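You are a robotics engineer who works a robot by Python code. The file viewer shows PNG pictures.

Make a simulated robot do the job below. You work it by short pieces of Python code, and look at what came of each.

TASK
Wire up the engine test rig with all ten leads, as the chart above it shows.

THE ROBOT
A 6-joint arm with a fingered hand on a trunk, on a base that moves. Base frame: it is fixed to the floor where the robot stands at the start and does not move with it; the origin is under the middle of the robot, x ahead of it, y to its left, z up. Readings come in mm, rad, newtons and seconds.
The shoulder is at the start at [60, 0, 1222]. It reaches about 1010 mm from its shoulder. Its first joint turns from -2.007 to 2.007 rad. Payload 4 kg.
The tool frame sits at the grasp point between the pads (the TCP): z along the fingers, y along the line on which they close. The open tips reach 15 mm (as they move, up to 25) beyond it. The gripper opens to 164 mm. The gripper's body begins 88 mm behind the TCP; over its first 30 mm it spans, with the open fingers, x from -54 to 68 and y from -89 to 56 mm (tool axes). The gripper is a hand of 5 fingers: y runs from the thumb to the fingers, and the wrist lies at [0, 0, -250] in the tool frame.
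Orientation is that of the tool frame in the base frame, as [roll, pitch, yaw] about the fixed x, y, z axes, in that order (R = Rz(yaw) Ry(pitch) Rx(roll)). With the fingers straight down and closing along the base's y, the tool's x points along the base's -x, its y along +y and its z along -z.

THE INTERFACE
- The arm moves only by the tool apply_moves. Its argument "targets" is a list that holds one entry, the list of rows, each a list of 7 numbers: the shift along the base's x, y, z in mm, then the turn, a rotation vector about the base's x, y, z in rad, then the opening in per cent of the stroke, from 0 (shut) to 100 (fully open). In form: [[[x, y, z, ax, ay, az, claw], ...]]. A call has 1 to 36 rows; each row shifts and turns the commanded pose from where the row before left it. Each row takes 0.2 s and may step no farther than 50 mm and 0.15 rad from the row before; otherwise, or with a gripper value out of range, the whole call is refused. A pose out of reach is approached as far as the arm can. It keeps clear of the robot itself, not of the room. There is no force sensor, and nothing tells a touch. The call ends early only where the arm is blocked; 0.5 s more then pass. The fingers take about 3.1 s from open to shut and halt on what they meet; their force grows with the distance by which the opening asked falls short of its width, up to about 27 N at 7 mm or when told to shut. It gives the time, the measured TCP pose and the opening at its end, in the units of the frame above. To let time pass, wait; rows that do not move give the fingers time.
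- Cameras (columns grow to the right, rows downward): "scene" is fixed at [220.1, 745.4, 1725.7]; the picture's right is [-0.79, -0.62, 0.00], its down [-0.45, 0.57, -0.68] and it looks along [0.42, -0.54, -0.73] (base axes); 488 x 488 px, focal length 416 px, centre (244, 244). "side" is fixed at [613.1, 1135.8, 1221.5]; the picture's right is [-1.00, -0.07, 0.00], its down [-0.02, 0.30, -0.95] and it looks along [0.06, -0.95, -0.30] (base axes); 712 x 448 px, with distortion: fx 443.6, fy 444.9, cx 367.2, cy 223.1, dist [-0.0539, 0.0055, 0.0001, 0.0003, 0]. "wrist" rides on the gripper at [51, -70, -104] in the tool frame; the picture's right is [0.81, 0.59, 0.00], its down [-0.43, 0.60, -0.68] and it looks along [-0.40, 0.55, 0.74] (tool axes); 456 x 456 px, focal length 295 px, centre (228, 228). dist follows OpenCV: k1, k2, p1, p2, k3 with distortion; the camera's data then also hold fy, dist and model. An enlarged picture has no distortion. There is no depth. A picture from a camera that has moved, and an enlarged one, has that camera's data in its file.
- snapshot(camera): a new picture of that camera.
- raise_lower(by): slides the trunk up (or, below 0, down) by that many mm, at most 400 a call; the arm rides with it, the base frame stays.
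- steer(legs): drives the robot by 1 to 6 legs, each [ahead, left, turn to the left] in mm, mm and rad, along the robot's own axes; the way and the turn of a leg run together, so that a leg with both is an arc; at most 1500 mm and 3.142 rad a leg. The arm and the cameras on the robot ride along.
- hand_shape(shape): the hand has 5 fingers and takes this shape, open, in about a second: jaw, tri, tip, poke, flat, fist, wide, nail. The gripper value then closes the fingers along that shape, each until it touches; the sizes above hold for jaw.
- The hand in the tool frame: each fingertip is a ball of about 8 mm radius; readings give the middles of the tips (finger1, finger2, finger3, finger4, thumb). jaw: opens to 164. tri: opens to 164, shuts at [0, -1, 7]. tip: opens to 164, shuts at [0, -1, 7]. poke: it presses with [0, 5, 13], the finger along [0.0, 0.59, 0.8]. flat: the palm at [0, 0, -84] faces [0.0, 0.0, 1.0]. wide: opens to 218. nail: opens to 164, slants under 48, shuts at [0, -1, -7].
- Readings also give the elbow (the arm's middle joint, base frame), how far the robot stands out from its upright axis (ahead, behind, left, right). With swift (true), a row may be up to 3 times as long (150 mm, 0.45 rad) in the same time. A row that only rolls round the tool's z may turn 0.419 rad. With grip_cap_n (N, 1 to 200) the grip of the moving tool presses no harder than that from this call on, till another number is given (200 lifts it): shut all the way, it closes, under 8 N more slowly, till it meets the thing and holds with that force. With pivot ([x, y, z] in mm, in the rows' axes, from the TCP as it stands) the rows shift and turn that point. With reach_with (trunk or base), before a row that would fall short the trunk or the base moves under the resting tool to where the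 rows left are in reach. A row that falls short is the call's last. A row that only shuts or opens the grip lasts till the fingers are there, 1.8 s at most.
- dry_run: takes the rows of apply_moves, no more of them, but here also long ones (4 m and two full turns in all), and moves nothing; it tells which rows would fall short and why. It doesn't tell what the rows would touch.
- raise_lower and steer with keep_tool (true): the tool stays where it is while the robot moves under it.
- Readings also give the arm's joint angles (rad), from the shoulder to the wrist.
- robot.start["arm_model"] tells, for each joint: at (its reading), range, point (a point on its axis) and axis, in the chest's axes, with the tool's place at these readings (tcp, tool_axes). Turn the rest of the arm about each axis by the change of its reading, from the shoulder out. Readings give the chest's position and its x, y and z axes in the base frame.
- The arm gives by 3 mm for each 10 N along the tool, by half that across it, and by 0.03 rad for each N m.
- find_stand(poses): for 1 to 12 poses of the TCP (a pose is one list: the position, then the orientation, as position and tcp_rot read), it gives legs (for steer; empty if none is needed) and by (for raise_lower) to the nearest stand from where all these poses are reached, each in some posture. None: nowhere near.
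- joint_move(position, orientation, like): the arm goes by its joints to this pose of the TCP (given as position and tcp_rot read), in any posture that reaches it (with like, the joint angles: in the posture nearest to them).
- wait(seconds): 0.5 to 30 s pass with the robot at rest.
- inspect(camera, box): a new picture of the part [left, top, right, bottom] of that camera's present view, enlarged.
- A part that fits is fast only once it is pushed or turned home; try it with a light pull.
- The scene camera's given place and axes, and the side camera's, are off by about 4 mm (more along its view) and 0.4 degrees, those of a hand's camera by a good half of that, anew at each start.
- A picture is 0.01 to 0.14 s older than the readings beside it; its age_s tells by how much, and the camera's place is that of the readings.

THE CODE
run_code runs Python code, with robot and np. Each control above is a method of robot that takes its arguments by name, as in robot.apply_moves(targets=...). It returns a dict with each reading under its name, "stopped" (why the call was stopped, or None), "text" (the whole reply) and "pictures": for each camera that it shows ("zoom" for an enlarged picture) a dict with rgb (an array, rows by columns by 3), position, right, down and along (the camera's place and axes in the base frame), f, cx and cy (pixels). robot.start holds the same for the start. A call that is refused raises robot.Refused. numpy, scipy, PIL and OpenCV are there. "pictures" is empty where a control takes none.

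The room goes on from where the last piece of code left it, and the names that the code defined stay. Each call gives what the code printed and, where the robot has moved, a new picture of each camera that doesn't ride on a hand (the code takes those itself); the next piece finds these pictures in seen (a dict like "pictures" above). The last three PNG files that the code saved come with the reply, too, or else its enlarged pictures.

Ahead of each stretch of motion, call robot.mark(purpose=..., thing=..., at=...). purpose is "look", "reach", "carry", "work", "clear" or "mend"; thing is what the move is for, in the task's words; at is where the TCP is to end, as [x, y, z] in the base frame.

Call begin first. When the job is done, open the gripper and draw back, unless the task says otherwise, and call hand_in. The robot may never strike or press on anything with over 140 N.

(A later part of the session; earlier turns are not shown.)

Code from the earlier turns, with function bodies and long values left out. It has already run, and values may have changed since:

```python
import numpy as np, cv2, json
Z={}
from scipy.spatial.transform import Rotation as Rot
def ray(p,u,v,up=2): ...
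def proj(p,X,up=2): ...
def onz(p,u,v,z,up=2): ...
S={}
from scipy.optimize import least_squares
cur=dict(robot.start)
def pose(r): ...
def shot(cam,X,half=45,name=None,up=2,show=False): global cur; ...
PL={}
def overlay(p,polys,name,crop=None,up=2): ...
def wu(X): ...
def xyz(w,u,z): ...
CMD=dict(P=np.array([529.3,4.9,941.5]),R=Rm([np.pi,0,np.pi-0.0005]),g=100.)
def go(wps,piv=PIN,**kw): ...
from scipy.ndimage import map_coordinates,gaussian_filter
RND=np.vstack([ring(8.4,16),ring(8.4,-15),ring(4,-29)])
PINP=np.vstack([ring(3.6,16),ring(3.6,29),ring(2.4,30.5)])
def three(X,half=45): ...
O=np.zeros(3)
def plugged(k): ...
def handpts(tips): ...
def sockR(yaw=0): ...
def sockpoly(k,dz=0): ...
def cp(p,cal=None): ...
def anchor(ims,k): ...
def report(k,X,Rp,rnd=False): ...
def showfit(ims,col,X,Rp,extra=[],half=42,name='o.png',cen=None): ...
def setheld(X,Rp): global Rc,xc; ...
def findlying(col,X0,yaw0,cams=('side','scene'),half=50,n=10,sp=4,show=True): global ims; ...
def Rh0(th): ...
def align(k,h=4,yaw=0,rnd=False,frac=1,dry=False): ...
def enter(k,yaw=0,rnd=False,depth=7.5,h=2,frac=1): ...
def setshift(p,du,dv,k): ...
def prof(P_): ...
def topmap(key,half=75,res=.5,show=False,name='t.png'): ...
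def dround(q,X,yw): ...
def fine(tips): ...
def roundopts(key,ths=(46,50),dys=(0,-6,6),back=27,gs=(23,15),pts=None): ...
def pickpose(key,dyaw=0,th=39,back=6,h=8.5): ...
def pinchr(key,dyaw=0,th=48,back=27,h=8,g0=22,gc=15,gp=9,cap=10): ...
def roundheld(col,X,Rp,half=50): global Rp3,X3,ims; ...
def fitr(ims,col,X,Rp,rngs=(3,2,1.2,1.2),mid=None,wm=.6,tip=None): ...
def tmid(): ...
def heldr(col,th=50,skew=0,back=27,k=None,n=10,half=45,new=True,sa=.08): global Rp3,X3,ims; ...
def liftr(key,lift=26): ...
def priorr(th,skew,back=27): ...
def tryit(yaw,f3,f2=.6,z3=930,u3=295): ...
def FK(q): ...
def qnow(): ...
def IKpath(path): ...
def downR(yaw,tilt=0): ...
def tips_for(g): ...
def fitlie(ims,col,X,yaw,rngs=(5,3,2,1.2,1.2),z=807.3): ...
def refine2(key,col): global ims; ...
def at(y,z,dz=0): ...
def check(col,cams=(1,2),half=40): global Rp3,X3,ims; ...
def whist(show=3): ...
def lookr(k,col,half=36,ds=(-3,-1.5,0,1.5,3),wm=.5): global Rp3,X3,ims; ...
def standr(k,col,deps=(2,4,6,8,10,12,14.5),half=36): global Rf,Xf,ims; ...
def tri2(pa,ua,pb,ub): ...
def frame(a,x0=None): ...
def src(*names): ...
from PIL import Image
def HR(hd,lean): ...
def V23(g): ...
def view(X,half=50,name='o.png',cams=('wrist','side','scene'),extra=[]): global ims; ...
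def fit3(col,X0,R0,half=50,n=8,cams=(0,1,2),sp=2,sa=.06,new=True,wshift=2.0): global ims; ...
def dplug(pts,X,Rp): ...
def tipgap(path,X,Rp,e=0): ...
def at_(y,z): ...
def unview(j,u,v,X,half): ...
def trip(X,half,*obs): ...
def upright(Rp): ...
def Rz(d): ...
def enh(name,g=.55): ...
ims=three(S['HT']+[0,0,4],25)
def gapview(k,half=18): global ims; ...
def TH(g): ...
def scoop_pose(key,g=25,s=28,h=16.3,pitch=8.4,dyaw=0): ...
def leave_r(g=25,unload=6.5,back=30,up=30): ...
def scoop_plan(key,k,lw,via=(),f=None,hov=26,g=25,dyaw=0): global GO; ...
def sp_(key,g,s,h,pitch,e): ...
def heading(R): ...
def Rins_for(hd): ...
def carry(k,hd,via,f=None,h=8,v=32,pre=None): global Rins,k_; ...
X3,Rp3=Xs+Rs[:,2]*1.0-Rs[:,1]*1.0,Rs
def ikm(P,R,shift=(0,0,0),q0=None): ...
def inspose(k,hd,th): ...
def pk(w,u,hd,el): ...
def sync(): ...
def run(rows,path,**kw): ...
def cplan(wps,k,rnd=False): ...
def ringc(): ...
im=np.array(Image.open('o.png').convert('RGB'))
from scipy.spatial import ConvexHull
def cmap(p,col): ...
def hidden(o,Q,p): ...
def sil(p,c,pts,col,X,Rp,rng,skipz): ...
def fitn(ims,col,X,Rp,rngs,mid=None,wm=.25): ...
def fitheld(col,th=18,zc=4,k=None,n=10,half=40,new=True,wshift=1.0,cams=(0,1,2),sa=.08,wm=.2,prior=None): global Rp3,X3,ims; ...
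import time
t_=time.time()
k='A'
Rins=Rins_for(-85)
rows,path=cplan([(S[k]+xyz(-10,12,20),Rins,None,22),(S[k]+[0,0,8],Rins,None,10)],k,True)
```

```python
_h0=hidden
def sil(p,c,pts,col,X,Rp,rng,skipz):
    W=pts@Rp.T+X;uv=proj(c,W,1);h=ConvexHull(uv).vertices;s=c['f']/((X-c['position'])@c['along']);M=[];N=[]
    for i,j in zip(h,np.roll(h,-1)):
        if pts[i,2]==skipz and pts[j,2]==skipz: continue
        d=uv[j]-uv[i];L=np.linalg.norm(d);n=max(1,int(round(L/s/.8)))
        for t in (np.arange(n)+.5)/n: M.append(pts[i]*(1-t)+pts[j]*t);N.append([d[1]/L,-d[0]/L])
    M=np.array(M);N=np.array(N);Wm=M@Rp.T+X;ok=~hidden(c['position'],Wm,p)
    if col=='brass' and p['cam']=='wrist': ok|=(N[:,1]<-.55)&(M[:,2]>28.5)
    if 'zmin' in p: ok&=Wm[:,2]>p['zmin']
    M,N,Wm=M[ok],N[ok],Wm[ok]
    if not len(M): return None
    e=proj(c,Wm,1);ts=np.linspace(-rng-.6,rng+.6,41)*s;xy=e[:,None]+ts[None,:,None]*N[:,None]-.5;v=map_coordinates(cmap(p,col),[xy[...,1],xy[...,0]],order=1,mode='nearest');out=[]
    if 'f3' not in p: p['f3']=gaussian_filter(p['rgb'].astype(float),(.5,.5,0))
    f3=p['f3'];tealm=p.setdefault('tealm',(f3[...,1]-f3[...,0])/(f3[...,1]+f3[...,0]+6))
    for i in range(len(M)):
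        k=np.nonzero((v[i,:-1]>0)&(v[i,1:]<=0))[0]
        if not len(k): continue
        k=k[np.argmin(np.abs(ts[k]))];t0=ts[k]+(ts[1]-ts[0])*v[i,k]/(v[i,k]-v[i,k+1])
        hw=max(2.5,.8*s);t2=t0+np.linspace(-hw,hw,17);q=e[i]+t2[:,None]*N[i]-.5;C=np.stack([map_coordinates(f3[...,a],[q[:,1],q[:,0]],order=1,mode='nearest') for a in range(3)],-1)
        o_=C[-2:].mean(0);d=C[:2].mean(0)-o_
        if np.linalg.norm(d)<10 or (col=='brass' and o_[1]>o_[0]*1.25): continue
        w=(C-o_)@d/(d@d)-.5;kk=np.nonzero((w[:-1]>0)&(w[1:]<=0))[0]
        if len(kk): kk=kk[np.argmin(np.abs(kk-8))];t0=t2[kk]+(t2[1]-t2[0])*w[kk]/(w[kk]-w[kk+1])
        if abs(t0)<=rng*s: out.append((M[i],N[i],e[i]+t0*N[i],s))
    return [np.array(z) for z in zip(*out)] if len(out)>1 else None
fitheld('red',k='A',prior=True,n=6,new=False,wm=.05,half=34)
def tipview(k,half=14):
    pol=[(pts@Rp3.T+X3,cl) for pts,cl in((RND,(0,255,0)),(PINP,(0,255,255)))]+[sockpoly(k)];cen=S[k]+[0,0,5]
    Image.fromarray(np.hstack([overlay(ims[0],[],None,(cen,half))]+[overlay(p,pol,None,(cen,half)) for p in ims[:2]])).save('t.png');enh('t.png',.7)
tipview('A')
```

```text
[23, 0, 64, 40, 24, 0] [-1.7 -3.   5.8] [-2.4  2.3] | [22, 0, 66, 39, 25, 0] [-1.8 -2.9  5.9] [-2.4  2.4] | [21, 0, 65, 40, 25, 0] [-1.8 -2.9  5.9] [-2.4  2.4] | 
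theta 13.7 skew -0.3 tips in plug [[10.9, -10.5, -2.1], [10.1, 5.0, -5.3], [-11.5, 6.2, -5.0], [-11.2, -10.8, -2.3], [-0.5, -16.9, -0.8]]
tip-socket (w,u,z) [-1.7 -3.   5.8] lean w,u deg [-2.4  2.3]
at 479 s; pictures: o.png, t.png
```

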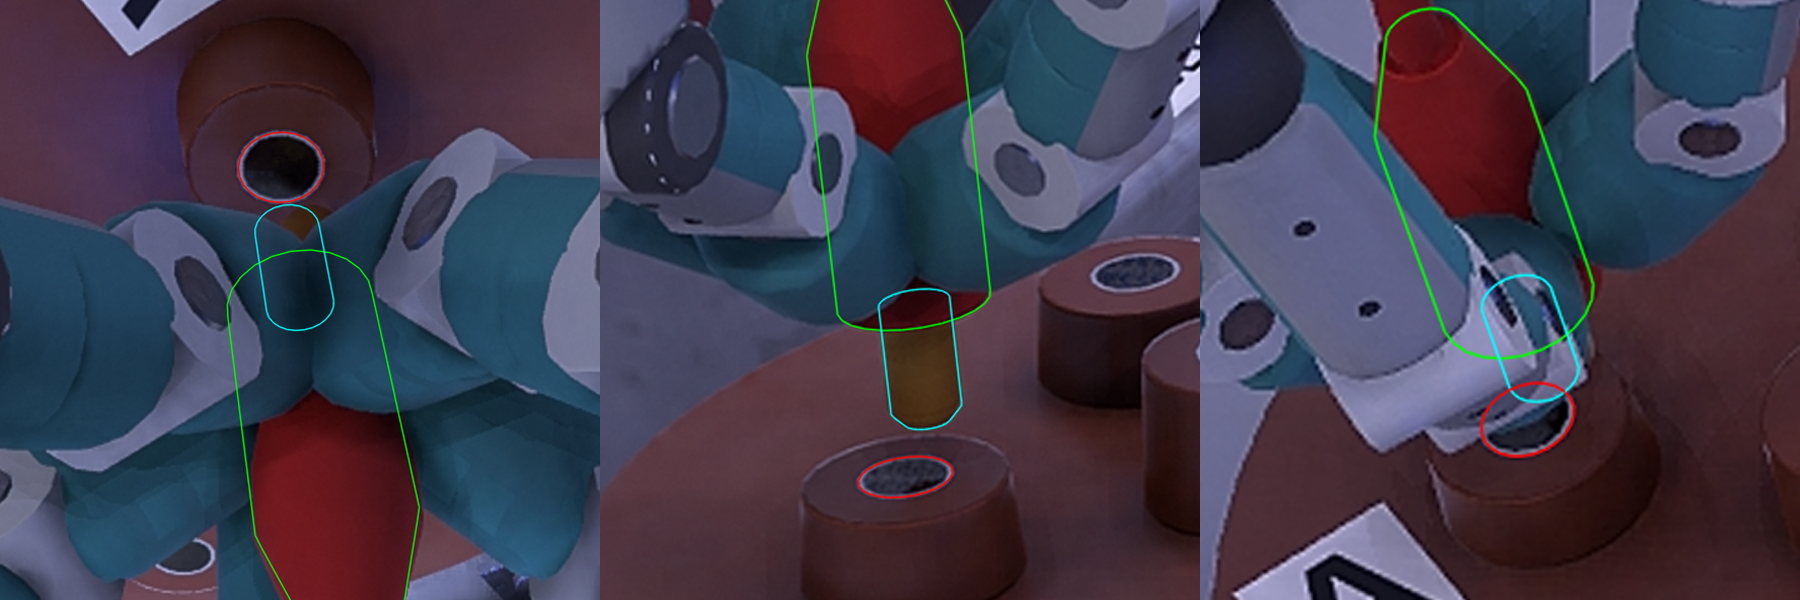

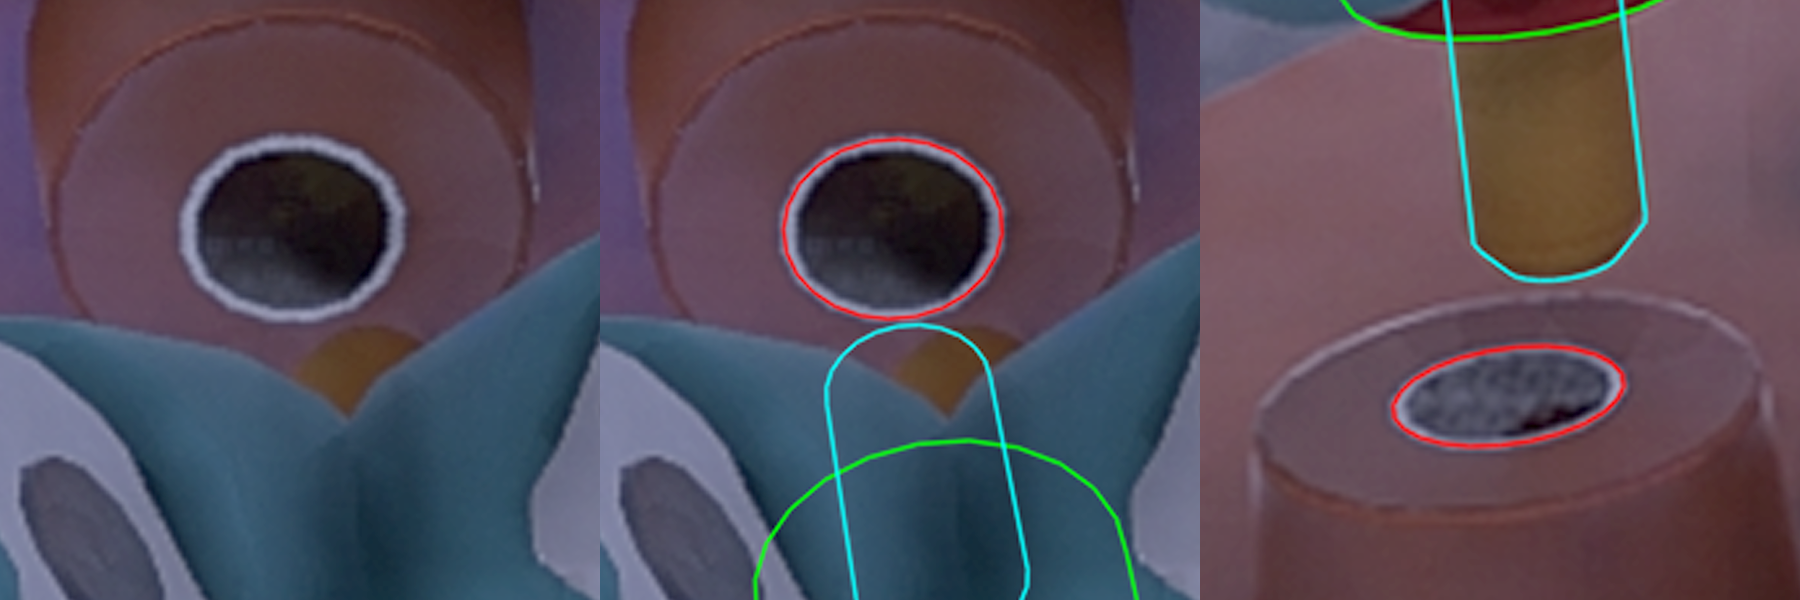

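```python
def tipfix(k,wap,sap=None,half=14):
    "wap, sap: where the tip's apex really is in panels 2 and 3 of tipview, moves the fit to match"
    global X3,Rp3
    cen=S[k]+[0,0,5];tip=X3+30.5*Rp3[:,2];A=np.zeros((3,3));b=np.zeros(3)
    for j,ap in((0,wap),(1,sap)):
        c=cp(ims[j]);u0,v0=proj(c,cen,2);s=2*c['f']/((cen-c['position'])@c['along']);kk=600/(2*half*s)
        uv=proj(c,PINP@Rp3.T+X3,2);t2=proj(c,tip,2);e=uv[np.argsort(uv[:,1]*(1 if j==0 else -1))[:3]].mean(0)
        if ap is not None: t2=t2+np.array([(ap[0]-600*(j+1))/kk+u0-half*s,ap[1]/kk+v0-half*s])-e
        o,d=ray(c,*t2,2);M=np.eye(3)-np.outer(d,d);A+=M;b+=M@o
    new=np.linalg.solve(A,b);print('tip moved',wu(new-tip),'->',wu(new-S[k]));return new
new=tipfix('A',(975,326));print(wu(cp(ims[0])['right']).round(2).tolist(),wu(cp(ims[0])['down']).round(2).tolist())
```

```text
tip moved [ 1.8 -3.1 -1.7] -> [ 0.1 -6.1  4.1]
[0.86, -0.51, 0.09] [-0.37, -0.48, 0.8]
at 479 s; pictures: none, as the robot has not moved
```

```python
def refit_tip(new,col,k,cams=(0,1,2)):
    global X3,Rp3
    top=X3-22*Rp3[:,2];top[2]+=new[2]-(X3+30.5*Rp3[:,2])[2];a=new-top;a/=np.linalg.norm(a);R1=frame(a)
    X1,R1,sc=fitn([ims[j] for j in cams],col,new-30.5*a,R1,rngs=(1.5,1.2,1));print(sc,end=' ');report(k,X1,R1,True);return X1,R1
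for cams in((0,1,2),(0,1)): Xa,Ra_=refit_tip(new,'red','A',cams)
X3,Rp3=Xa,Ra_;tipview('A');showfit(ims,'red',X3,Rp3,[sockpoly('A')],half=40,cen=S['A']+[0,0,25])
```

```text
[24, 2, 53, 40, 22, 0] tip-socket (w,u,z) [-1.6 -3.2  5.7] lean w,u deg [-2.3  2.1] 
[26, 2, 65, 40] tip-socket (w,u,z) [-1.7 -3.   5.8] lean w,u deg [-2.4  2.6]
at 479 s; pictures: t.png, o.png
```

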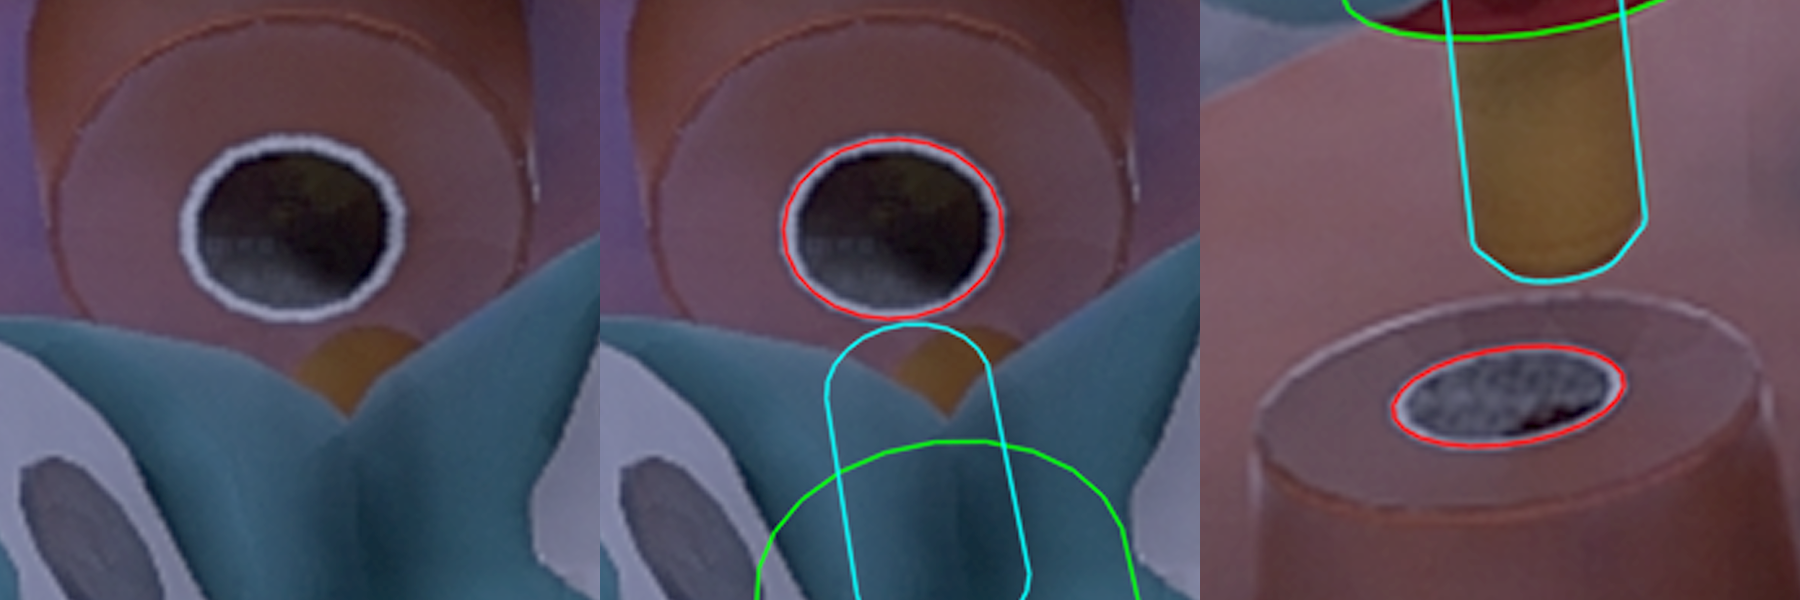

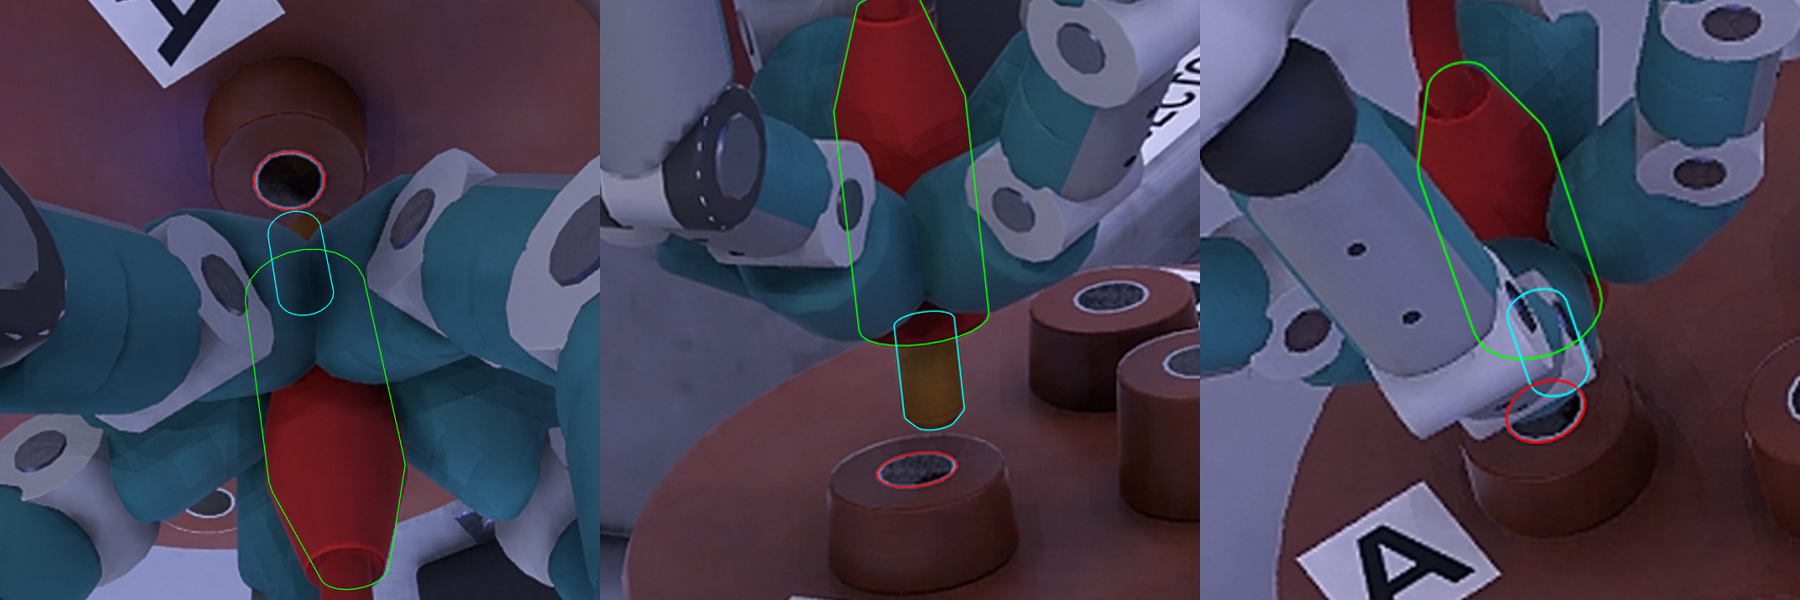

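```python
def tipfit(k,show=True,cams=(0,1)):
    "fits the pin's end alone, then leans the plug so that its cone stays"
    global X3,Rp3
    use=[ims[j] for j in cams];cs=[cp(p) for p in use];best=None;d=X3-cs[1]['position'];d/=np.linalg.norm(d)
    for s0 in(0,-2,2,-4,4,-6,6):
        X=X3+s0*d
        for rng in(2,1.5,1,1):
            E=[(c,sil(p,c,PINP,'brass',X,Rp3,rng,16)) for p,c in zip(use,cs)];E=[t for t in E if t[1] is not None]
            s=least_squares(lambda x:np.concatenate([((proj(c,e[0]@Rp3.T+X+x,1)-e[2])*e[1]).sum(1)/e[3]*(3 if len(e[0])<15 else 1) for c,e in E]+[x*.05]),np.zeros(3),loss='soft_l1',f_scale=.5);X=X+s.x
        n=[0 if e is None else len(e[0]) for e in[sil(p,c,PINP,'brass',X,Rp3,.4,16) for p,c in zip(use,cs)]]
        sc=4*n[0]+sum(n[1:])
        if best is None or sc>best[0]: best=(sc,X,n)
    new=best[1]+30.5*Rp3[:,2];print('pin',best[2],'moved',wu(best[1]-X3),end=' ')
    top=X3-22*Rp3[:,2];a=new-top;a/=np.linalg.norm(a);y=np.cross(a,pose(cur)[1][:,0]);y/=np.linalg.norm(y);Rp3=np.stack([np.cross(y,a),y,a],1);X3=new-30.5*a
    setheld(X3,Rp3);report(k,X3,Rp3,True)
    if show: tipview(k)
tipfit('A')
```

```text
pin [9, 40] moved [ 1.7 -2.9 -1.6] tip-socket (w,u,z) [ 0.1 -6.   4.1] lean w,u deg [-0.5 -0.6]
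at 479 s; pictures: t.png
```

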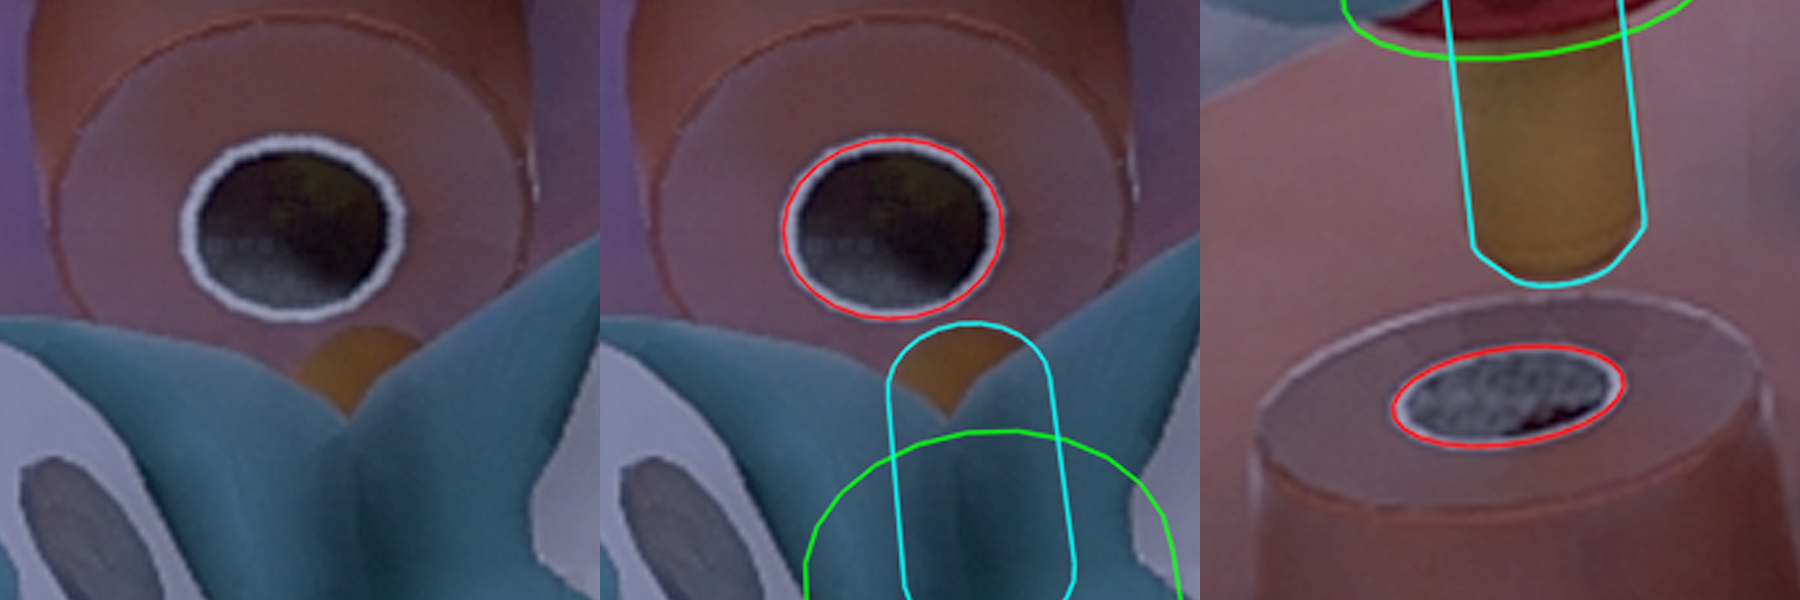

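```python
align('A',3.5,rnd=True);fitheld('red',k='A',prior=True,n=3,wm=.02);tipfit('A')
```

```text
clear {} home {}
t 479.3 err [ 0.3 -0.6  0.9] [-0.2, -0.2, 0.07] w 22.9
wrist [-3.3 -1.8] 0.14; side [ 0.  -0.1] 0.22; scene [0.  0.2] 0.16; 
[25, 2, 56, 38, 16, 0] [-0.3  3.1  5.4] [-1.8  2. ] | [25, 2, 55, 38, 15, 0] [-0.3  3.   5.4] [-1.8  2. ] | [25, 2, 47, 38, 19, 0] [-0.2  2.8  5.3] [-1.8  1.8] | 
theta 13.3 skew -0.1 tips in plug [[12.0, -7.6, -3.4], [11.2, 7.9, -6.4], [-10.4, 9.1, -6.2], [-10.1, -7.9, -3.6], [0.6, -14.1, -2.2]]
tip-socket (w,u,z) [-0.3  3.1  5.4] lean w,u deg [-1.8  2. ] 
pin [8, 38] moved [ 1.6 -2.7 -1.4] tip-socket (w,u,z) [1.2 0.4 4. ] lean w,u deg [-0.1 -0.9]
at 479 s; pictures: scene, side, o.png, t.png
```

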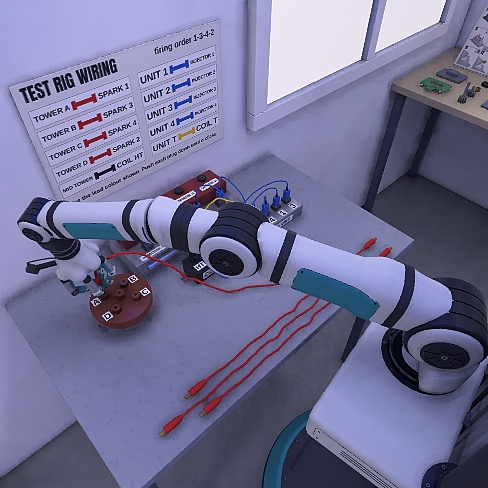

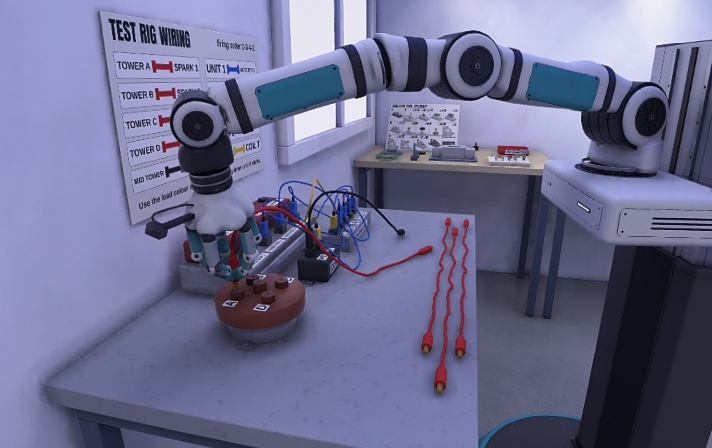

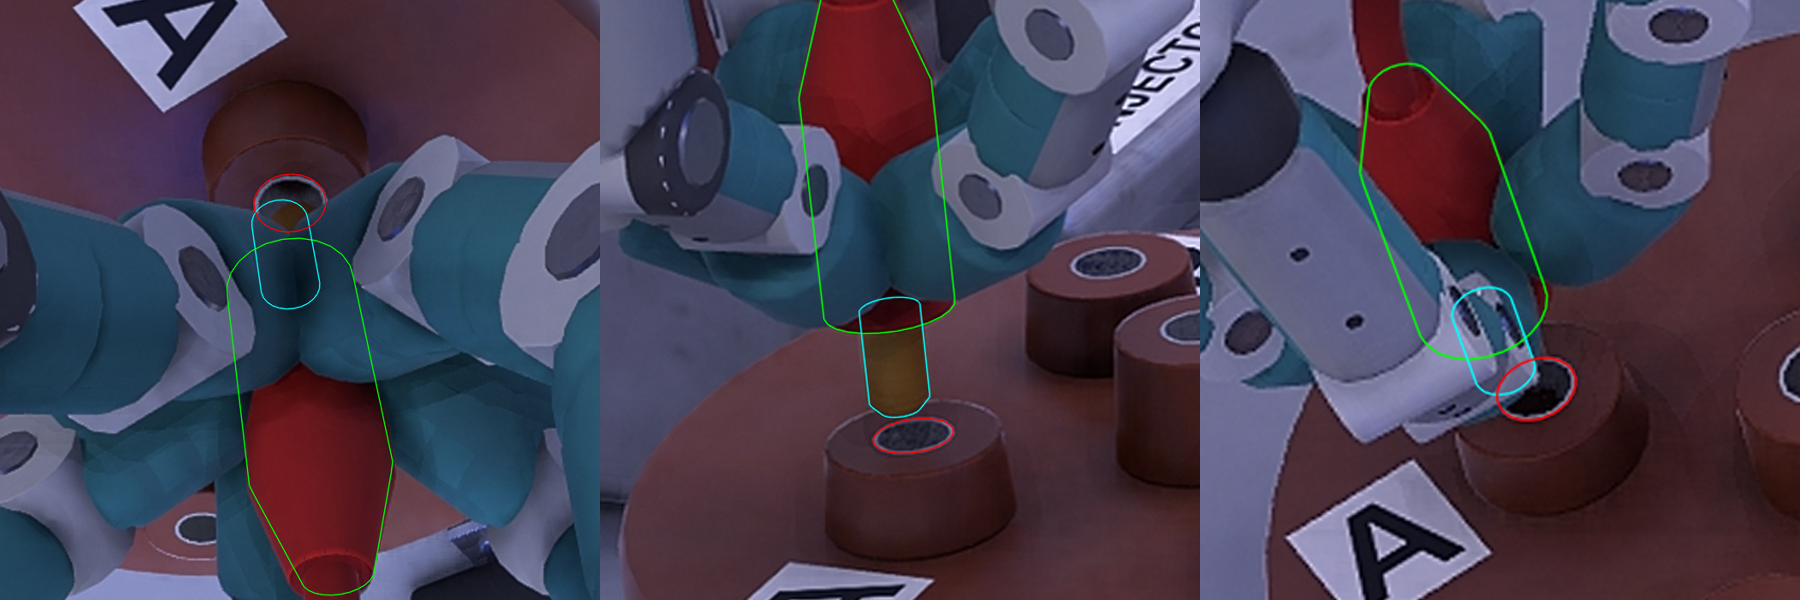

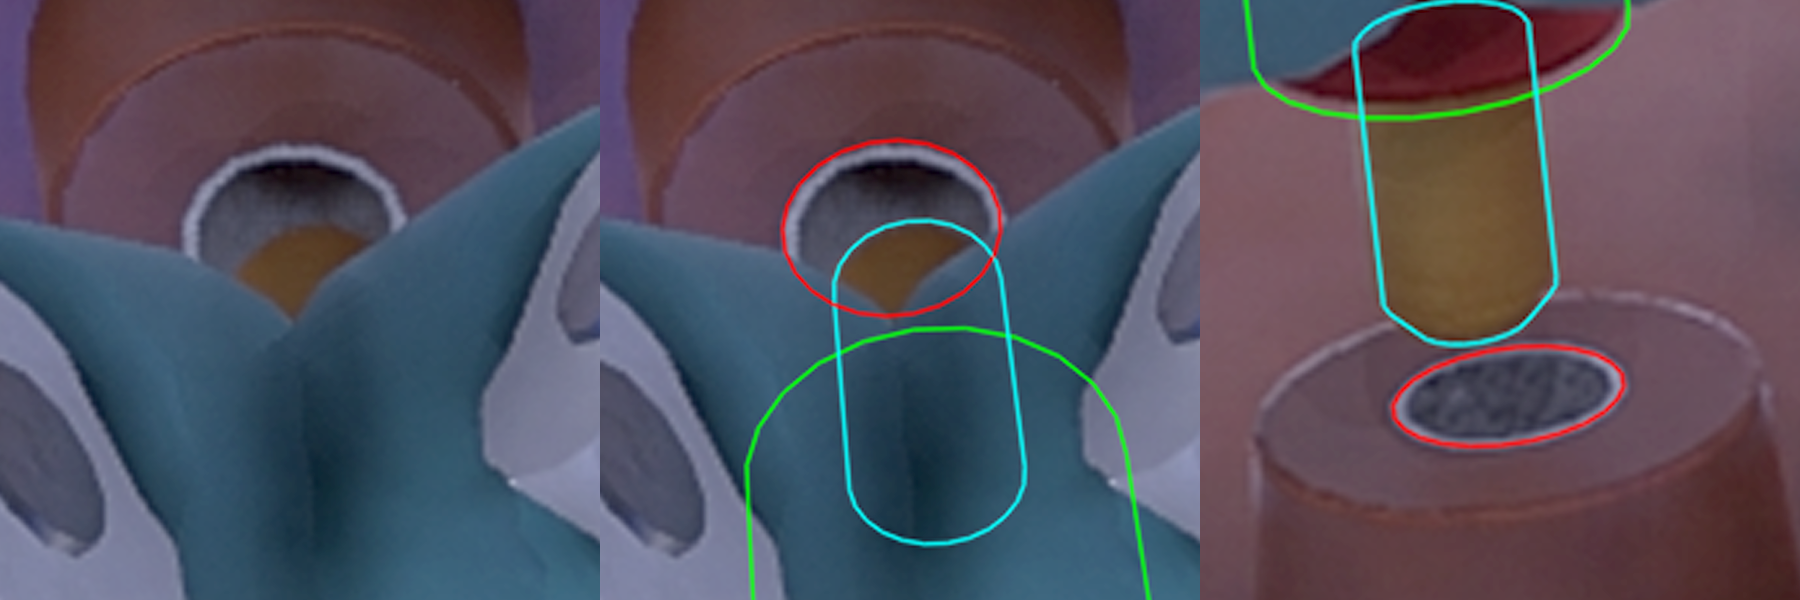

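```python
robot.mark(purpose='work',thing='push red lead into TOWER A',at=(CMD['P']-[0,0,19]).round(0).tolist())
enter('A',rnd=True,depth=10,h=1.5);print(cur['fingertips'])
def sideview(k,half=24):
    global ims
    ims=three(S[k]+[0,0,18],45);X=S[k]+[0,0,16];pol=[(RND@sockR().T+X,(0,255,0))]
    Image.fromarray(np.hstack([overlay(p,pol if j else [],None,(S[k]+[0,0,18],half+10)) for j,p in enumerate(ims)])).save('o.png');enh('o.png',.75)
sideview('A')
```

```text
clear {}
t 481.0 err [0.6 2.3 1.4] [-0.33, -0.04, 0.1] w 23.0
[[11.1, -4.7, 3.1], [10.3, 11.1, 3.7], [-11.3, 12.2, 4.2], [-11.0, -5.0, 2.8], [0.0, -11.0, 1.9]]
at 481 s; pictures: scene, side, o.png
```

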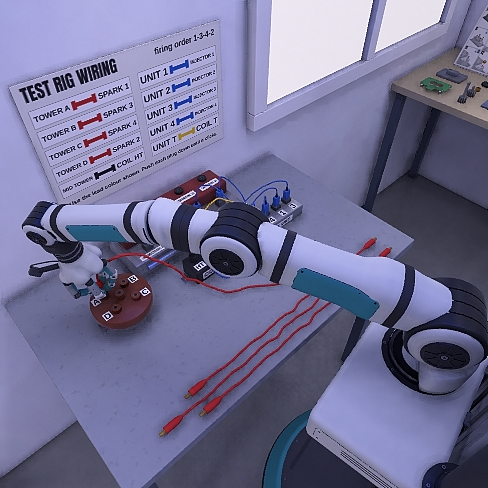

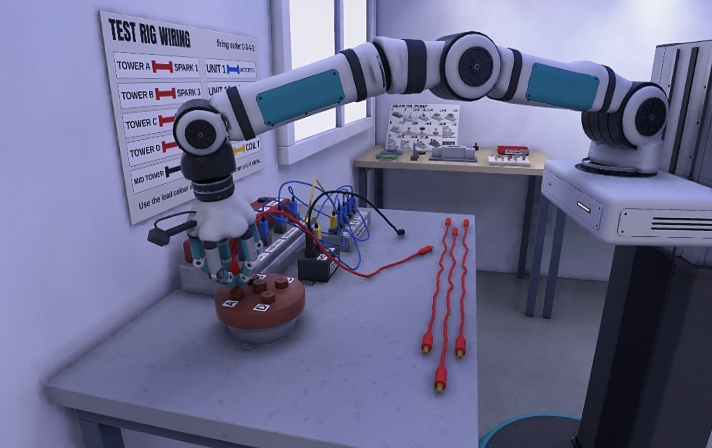

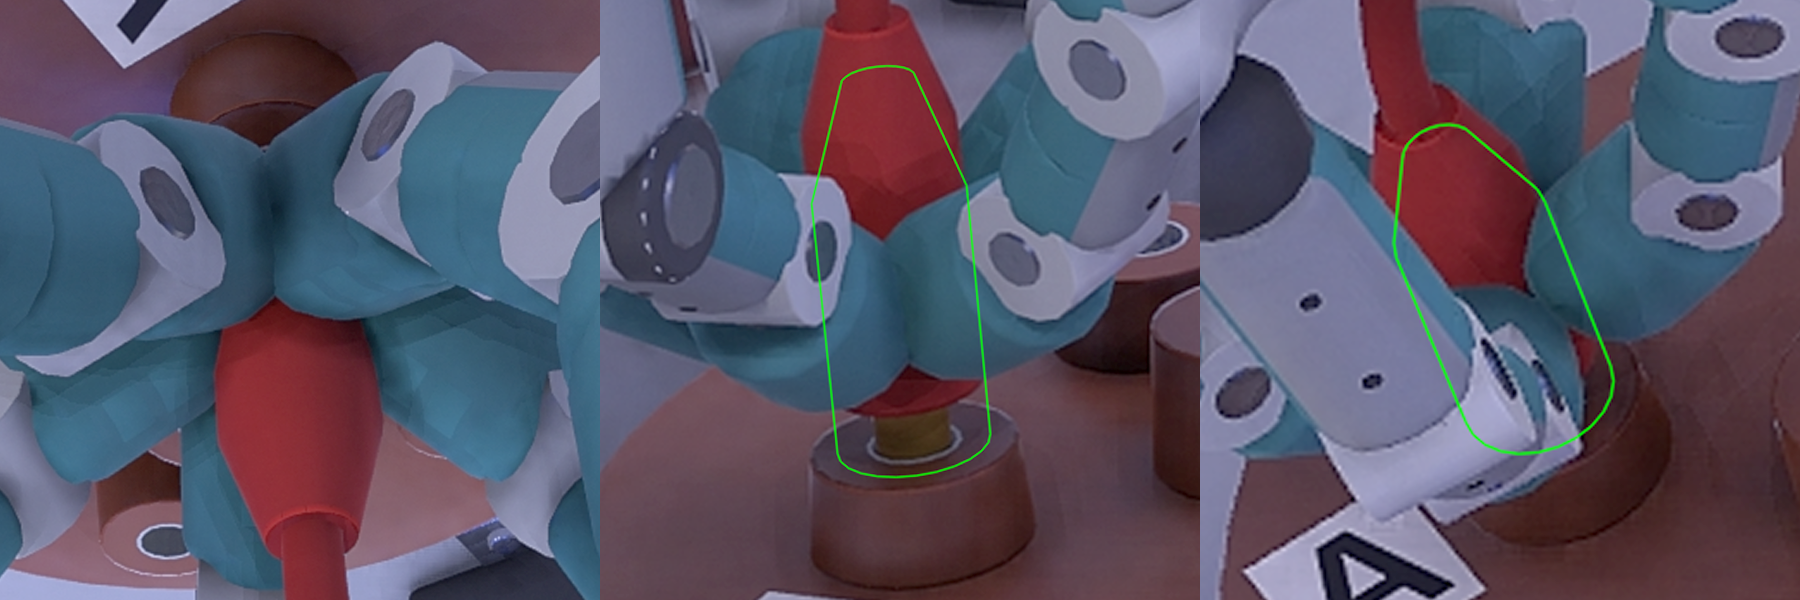

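```python
P0=CMD['P'].copy();z0=cur['position'][2]
go([(P0+xyz(0,-1.2,-2),None,0,2),(P0+xyz(0,-2.2,-13),None,0,2.4)],O,grip_cap_n=27);print(cur['fingertips'],cur['position'][2]-z0)
sideview('A')
```

```text
t 482.6 err [0.3 3.1 5.5] [-0.16, 0.0, 0.1] w 22.9
[[9.8, -4.8, 2.3], [10.1, 10.9, 3.1], [-9.8, 12.2, 4.3], [-11.3, -5.7, 1.1], [-0.2, -9.8, 1.7]] -8.900000000000091
at 483 s; pictures: scene, side, o.png
```

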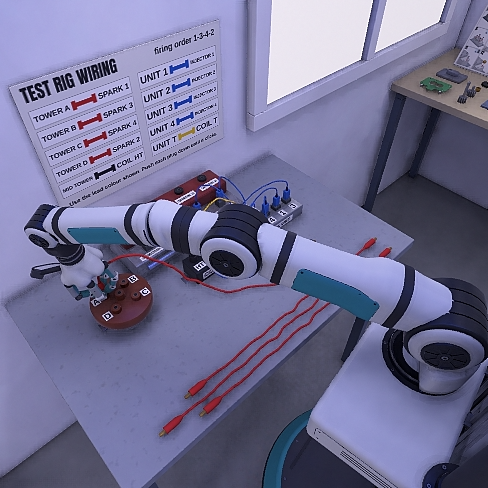

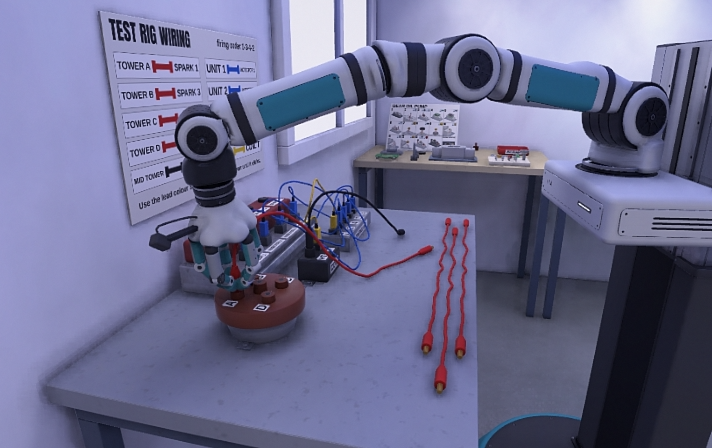

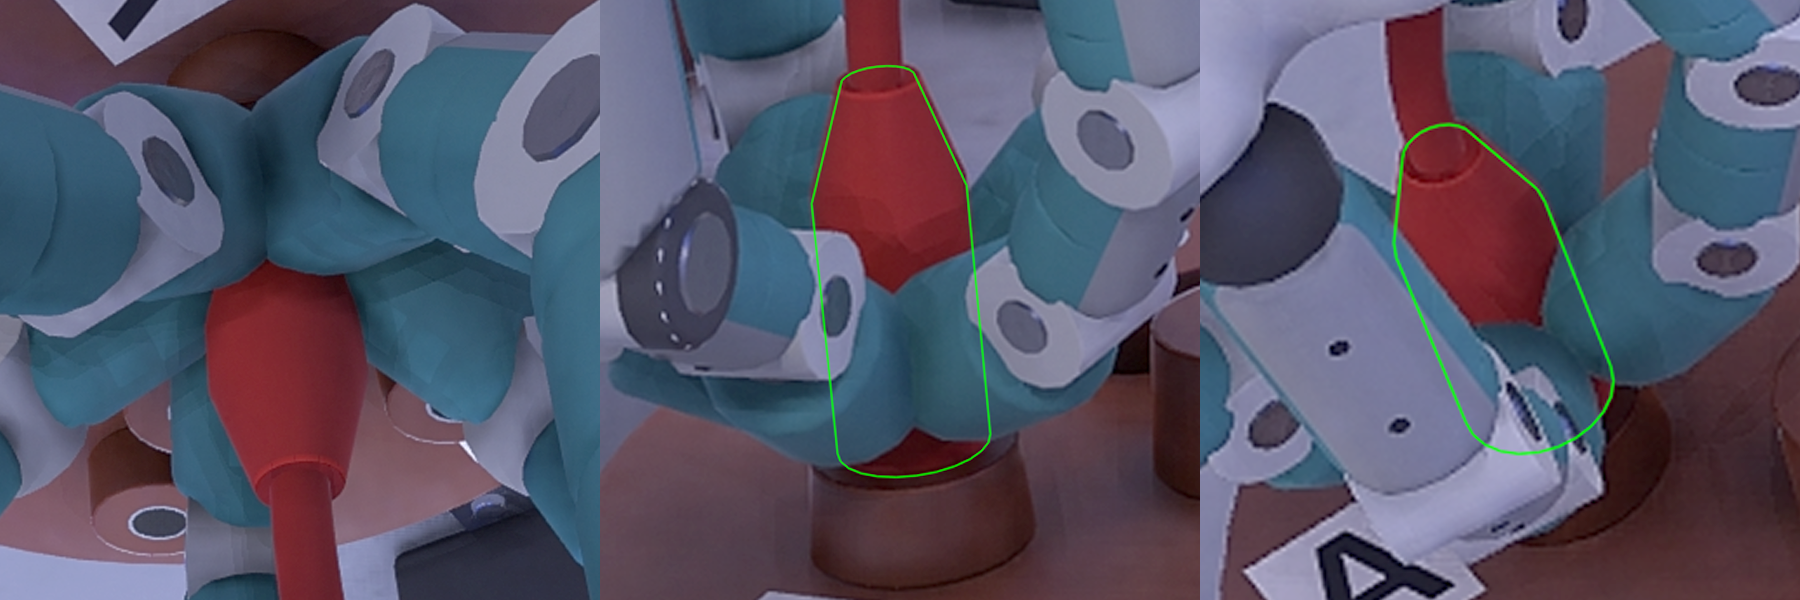

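```python
plugged('A')
shot('side',xyz(600,250,850),230,'sA',show=True);shot('scene',xyz(580,200,810),230,'sB',show=True)
```

```text
at 483 s; pictures: sA.png, sB.png
```

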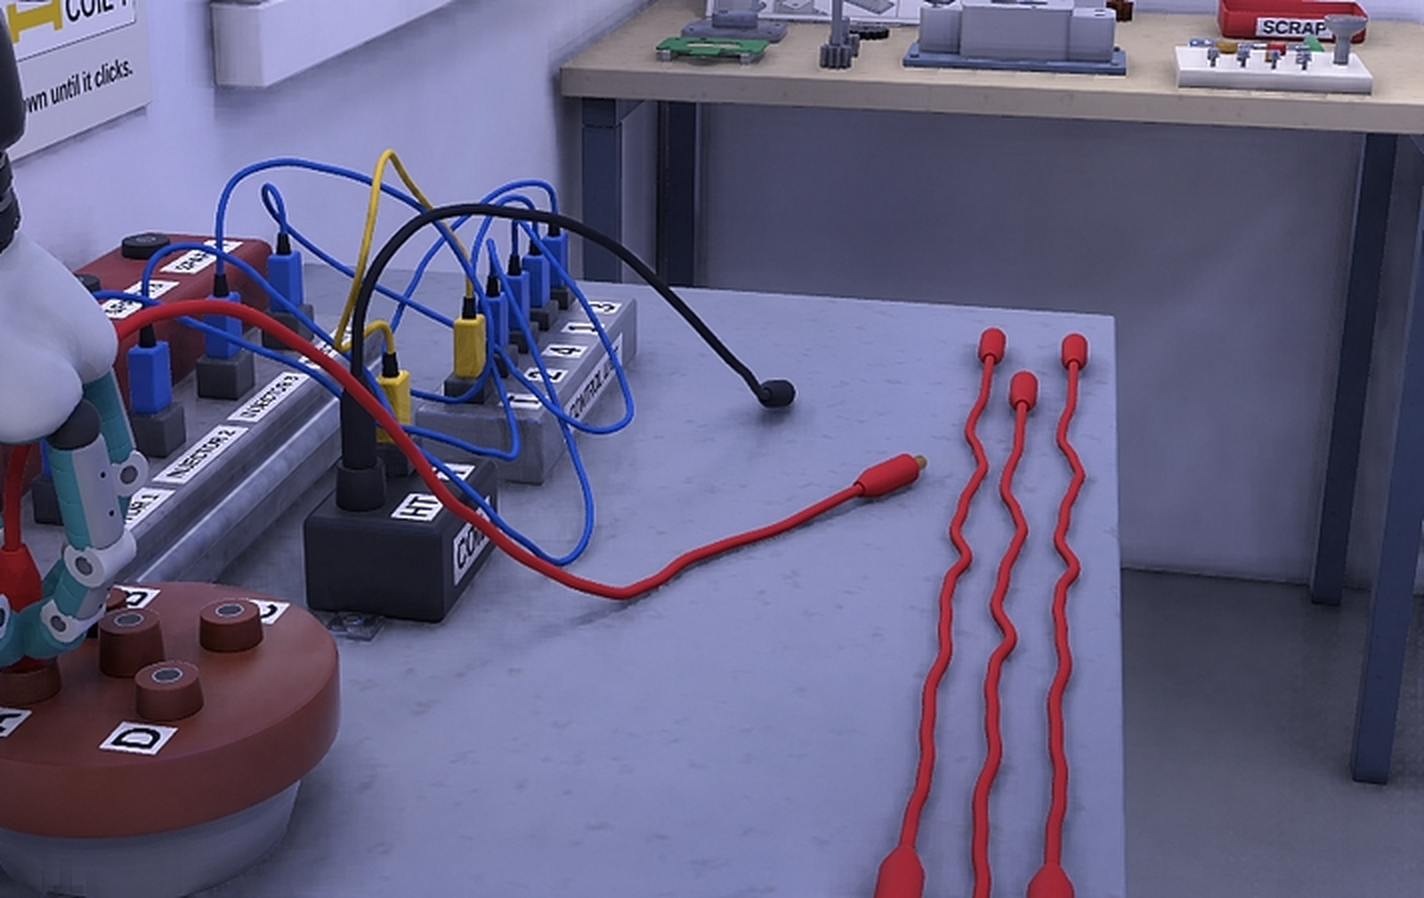

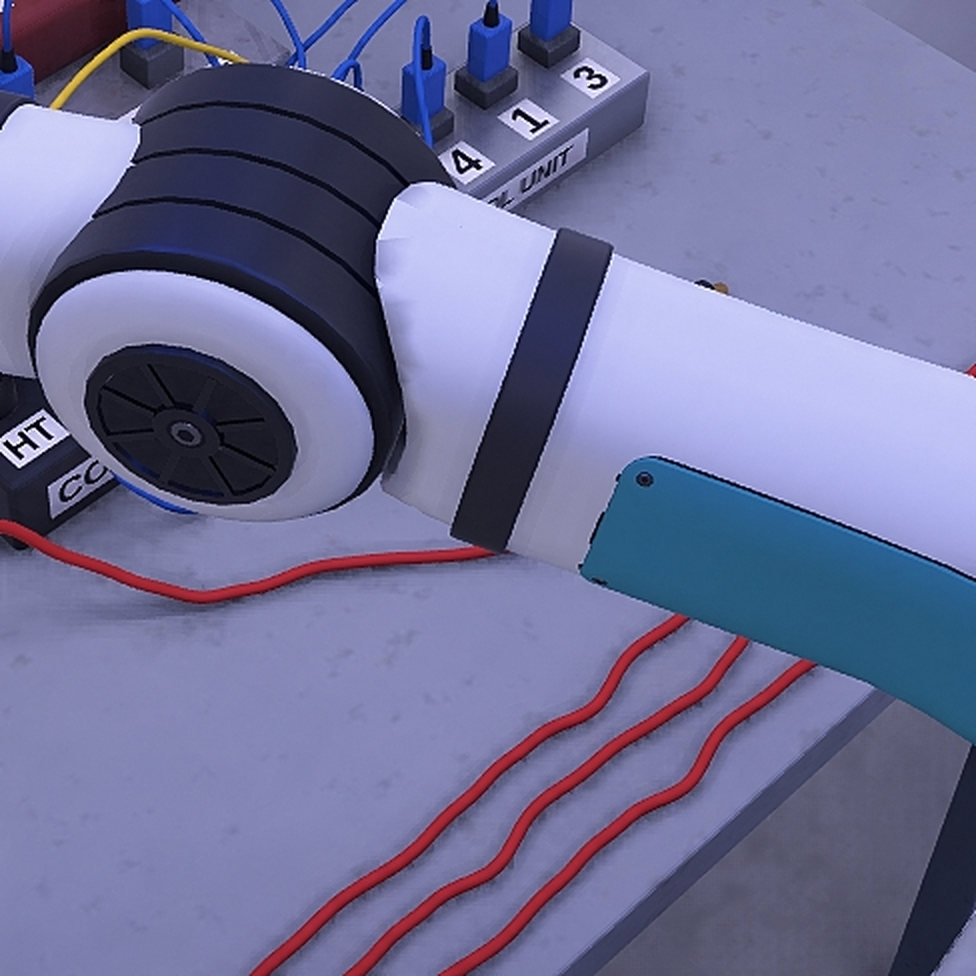

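```python
c=cp(Z['sA']);A_=onz(c,862,489,807.3,2);B_=onz(c,926,461,807.3,2);print(wu(A_),wu(B_),np.linalg.norm(A_-B_))
d=B_-A_;X,yw=findlying('red',(A_+B_)/2,np.arctan2(d[1],d[0]),cams=('side',),n=5,sp=2);X,yw=fitlie(ims,'red',X,yw);PL['R1r']=(X,yw);print(wu(X),np.degrees(yw)+9)
def up_(t,dz): return t[0]+[0,0,dz],t[1]
poses={'S1 50':inspose('S1',50,11),'S1 0':inspose('S1',0,11),'S1up':up_(inspose('S1',30,11),40),'S2':inspose('S2',50,11),'S3':inspose('S3',50,11),'S4':inspose('S4',50,11),'S4up':up_(inspose('S4',50,11),40),
 'R4l80':pk(418,576,-92,80),'R4l40':pk(418,576,-92,40),'r80':pk(515,170,55,80),'r40':pk(515,170,55,40)}
for sh in[(0,0,0),(30,0,0),(50,0,0),(50,-30,40)]:
    print(sh,{k:int(ikm(*v,sh)[0]) for k,v in poses.items()})
```

```text
[527.6 182.1 807.3] [496.8 131.1 807.3] 59.58501354845638
inliers 94 fit n [94] mad 0.03 X(wu) [514.6 159.  807.6] axis [-0.53, -0.848, 0.01]
[514.6 158.  807.3] -121.51226485440446
(0, 0, 0) {'S1 50': -99, 'S1 0': -99, 'S1up': -99, 'S2': -99, 'S3': -99, 'S4': -99, 'S4up': -99, 'R4l80': 14, 'R4l40': 7, 'r80': 21, 'r40': 17}
(30, 0, 0) {'S1 50': 7, 'S1 0': 16, 'S1up': 10, 'S2': 9, 'S3': 6, 'S4': -99, 'S4up': -99, 'R4l80': 9, 'R4l40': 3, 'r80': 17, 'r40': 19}
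(50, 0, 0) {'S1 50': 15, 'S1 0': 21, 'S1up': 16, 'S2': 15, 'S3': 13, 'S4': 6, 'S4up': 2, 'R4l80': 7, 'R4l40': 1, 'r80': 13, 'r40': 21}
(50, -30, 40) {'S1 50': 19, 'S1 0': 24, 'S1up': 20, 'S2': 20, 'S3': 18, 'S4': 14, 'S4up': 11, 'R4l80': 12, 'R4l40': 6, 'r80': 14, 'r40': 23}
at 483 s; pictures: o.png
```

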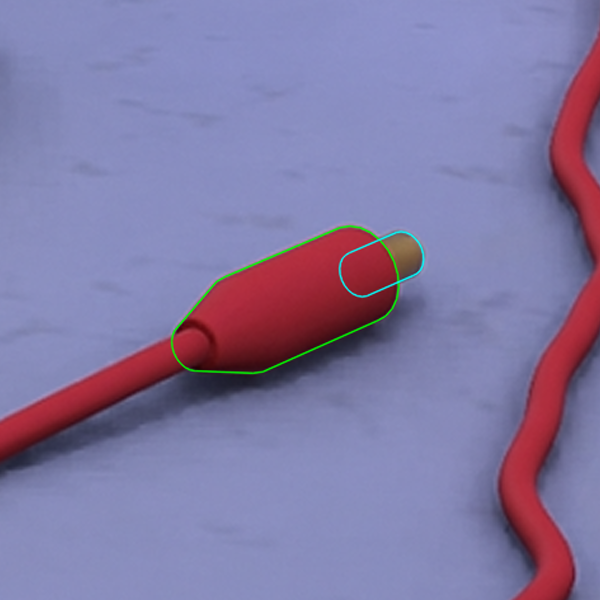

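```python
poses={'S1up':up_(inspose('S1',50,11),30),'S4up':up_(inspose('S4',50,11),30),'B':inspose('B',-50,11),'D':inspose('D',-85,11),'R4l80':pk(418,576,-92,80),'R4l40':pk(418,570,-92,40),'R2l80':pk(471,576,-92,80),'r80':pk(480,100,60,80),'r40':pk(515,170,55,40),'Kr':pk(600,40,70,40)}
for sh in[(50,-30,40),(55,-50,40),(60,-60,20),(60,-50,70),(65,-70,50)]:
    o={k:ikm(*v,sh) for k,v in poses.items()};print(sh,{k:int(v[0]) for k,v in o.items()},o['R4l80'][1],o['R2l80'][1],o['r80'][1])
```

```text
(50, -30, 40) {'S1up': 16, 'S4up': 11, 'B': 31, 'D': 22, 'R4l80': 12, 'R4l40': 6, 'R2l80': 18, 'r80': 11, 'r40': 23, 'Kr': 25} [ -41.   39.  134.  -83.   -6. -135.] [-35.  40. 128.  60.   8.  76.] [ 33.  38. 135. -53.  12. -31.]
(55, -50, 40) {'S1up': 18, 'S4up': 15, 'B': 30, 'D': 21, 'R4l80': 14, 'R4l40': 6, 'R2l80': 19, 'r80': 9, 'r40': 23, 'Kr': 25} [ -44.   39.  133.  -90.   -6. -125.] [-38.  41. 127.  55.   8.  84.] [ 30.  38. 137. -58.  12. -24.]
(60, -60, 20) {'S1up': 17, 'S4up': 15, 'B': 28, 'D': 19, 'R4l80': 13, 'R4l40': 4, 'R2l80': 19, 'r80': 6, 'r40': 22, 'Kr': 25} [-46.  36. 133.  65.   6.  82.] [-39.  37. 128.  43.   9.  98.] [ 29.  34. 140. -52.  12. -29.]
(60, -50, 70) {'S1up': 21, 'S4up': 18, 'B': 33, 'D': 24, 'R4l80': 15, 'R4l40': 9, 'R2l80': 21, 'r80': 11, 'r40': 25, 'Kr': 26} [-44.  44. 131. 123.   7.  22.] [-38.  46. 126.  81.   7.  59.] [ 31.  44. 136. -79.  10.  -3.]
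(65, -70, 50) {'S1up': 21, 'S4up': 19, 'B': 31, 'D': 21, 'R4l80': 16, 'R4l40': 7, 'R2l80': 21, 'r80': 7, 'r40': 24, 'Kr': 26} [ -47.   41.  131.  -84.   -5. -128.] [-41.  43. 126.  59.   7.  84.] [ 28.  39. 140. -73.  10.  -6.]
at 483 s; pictures: none, as the robot has not moved
```

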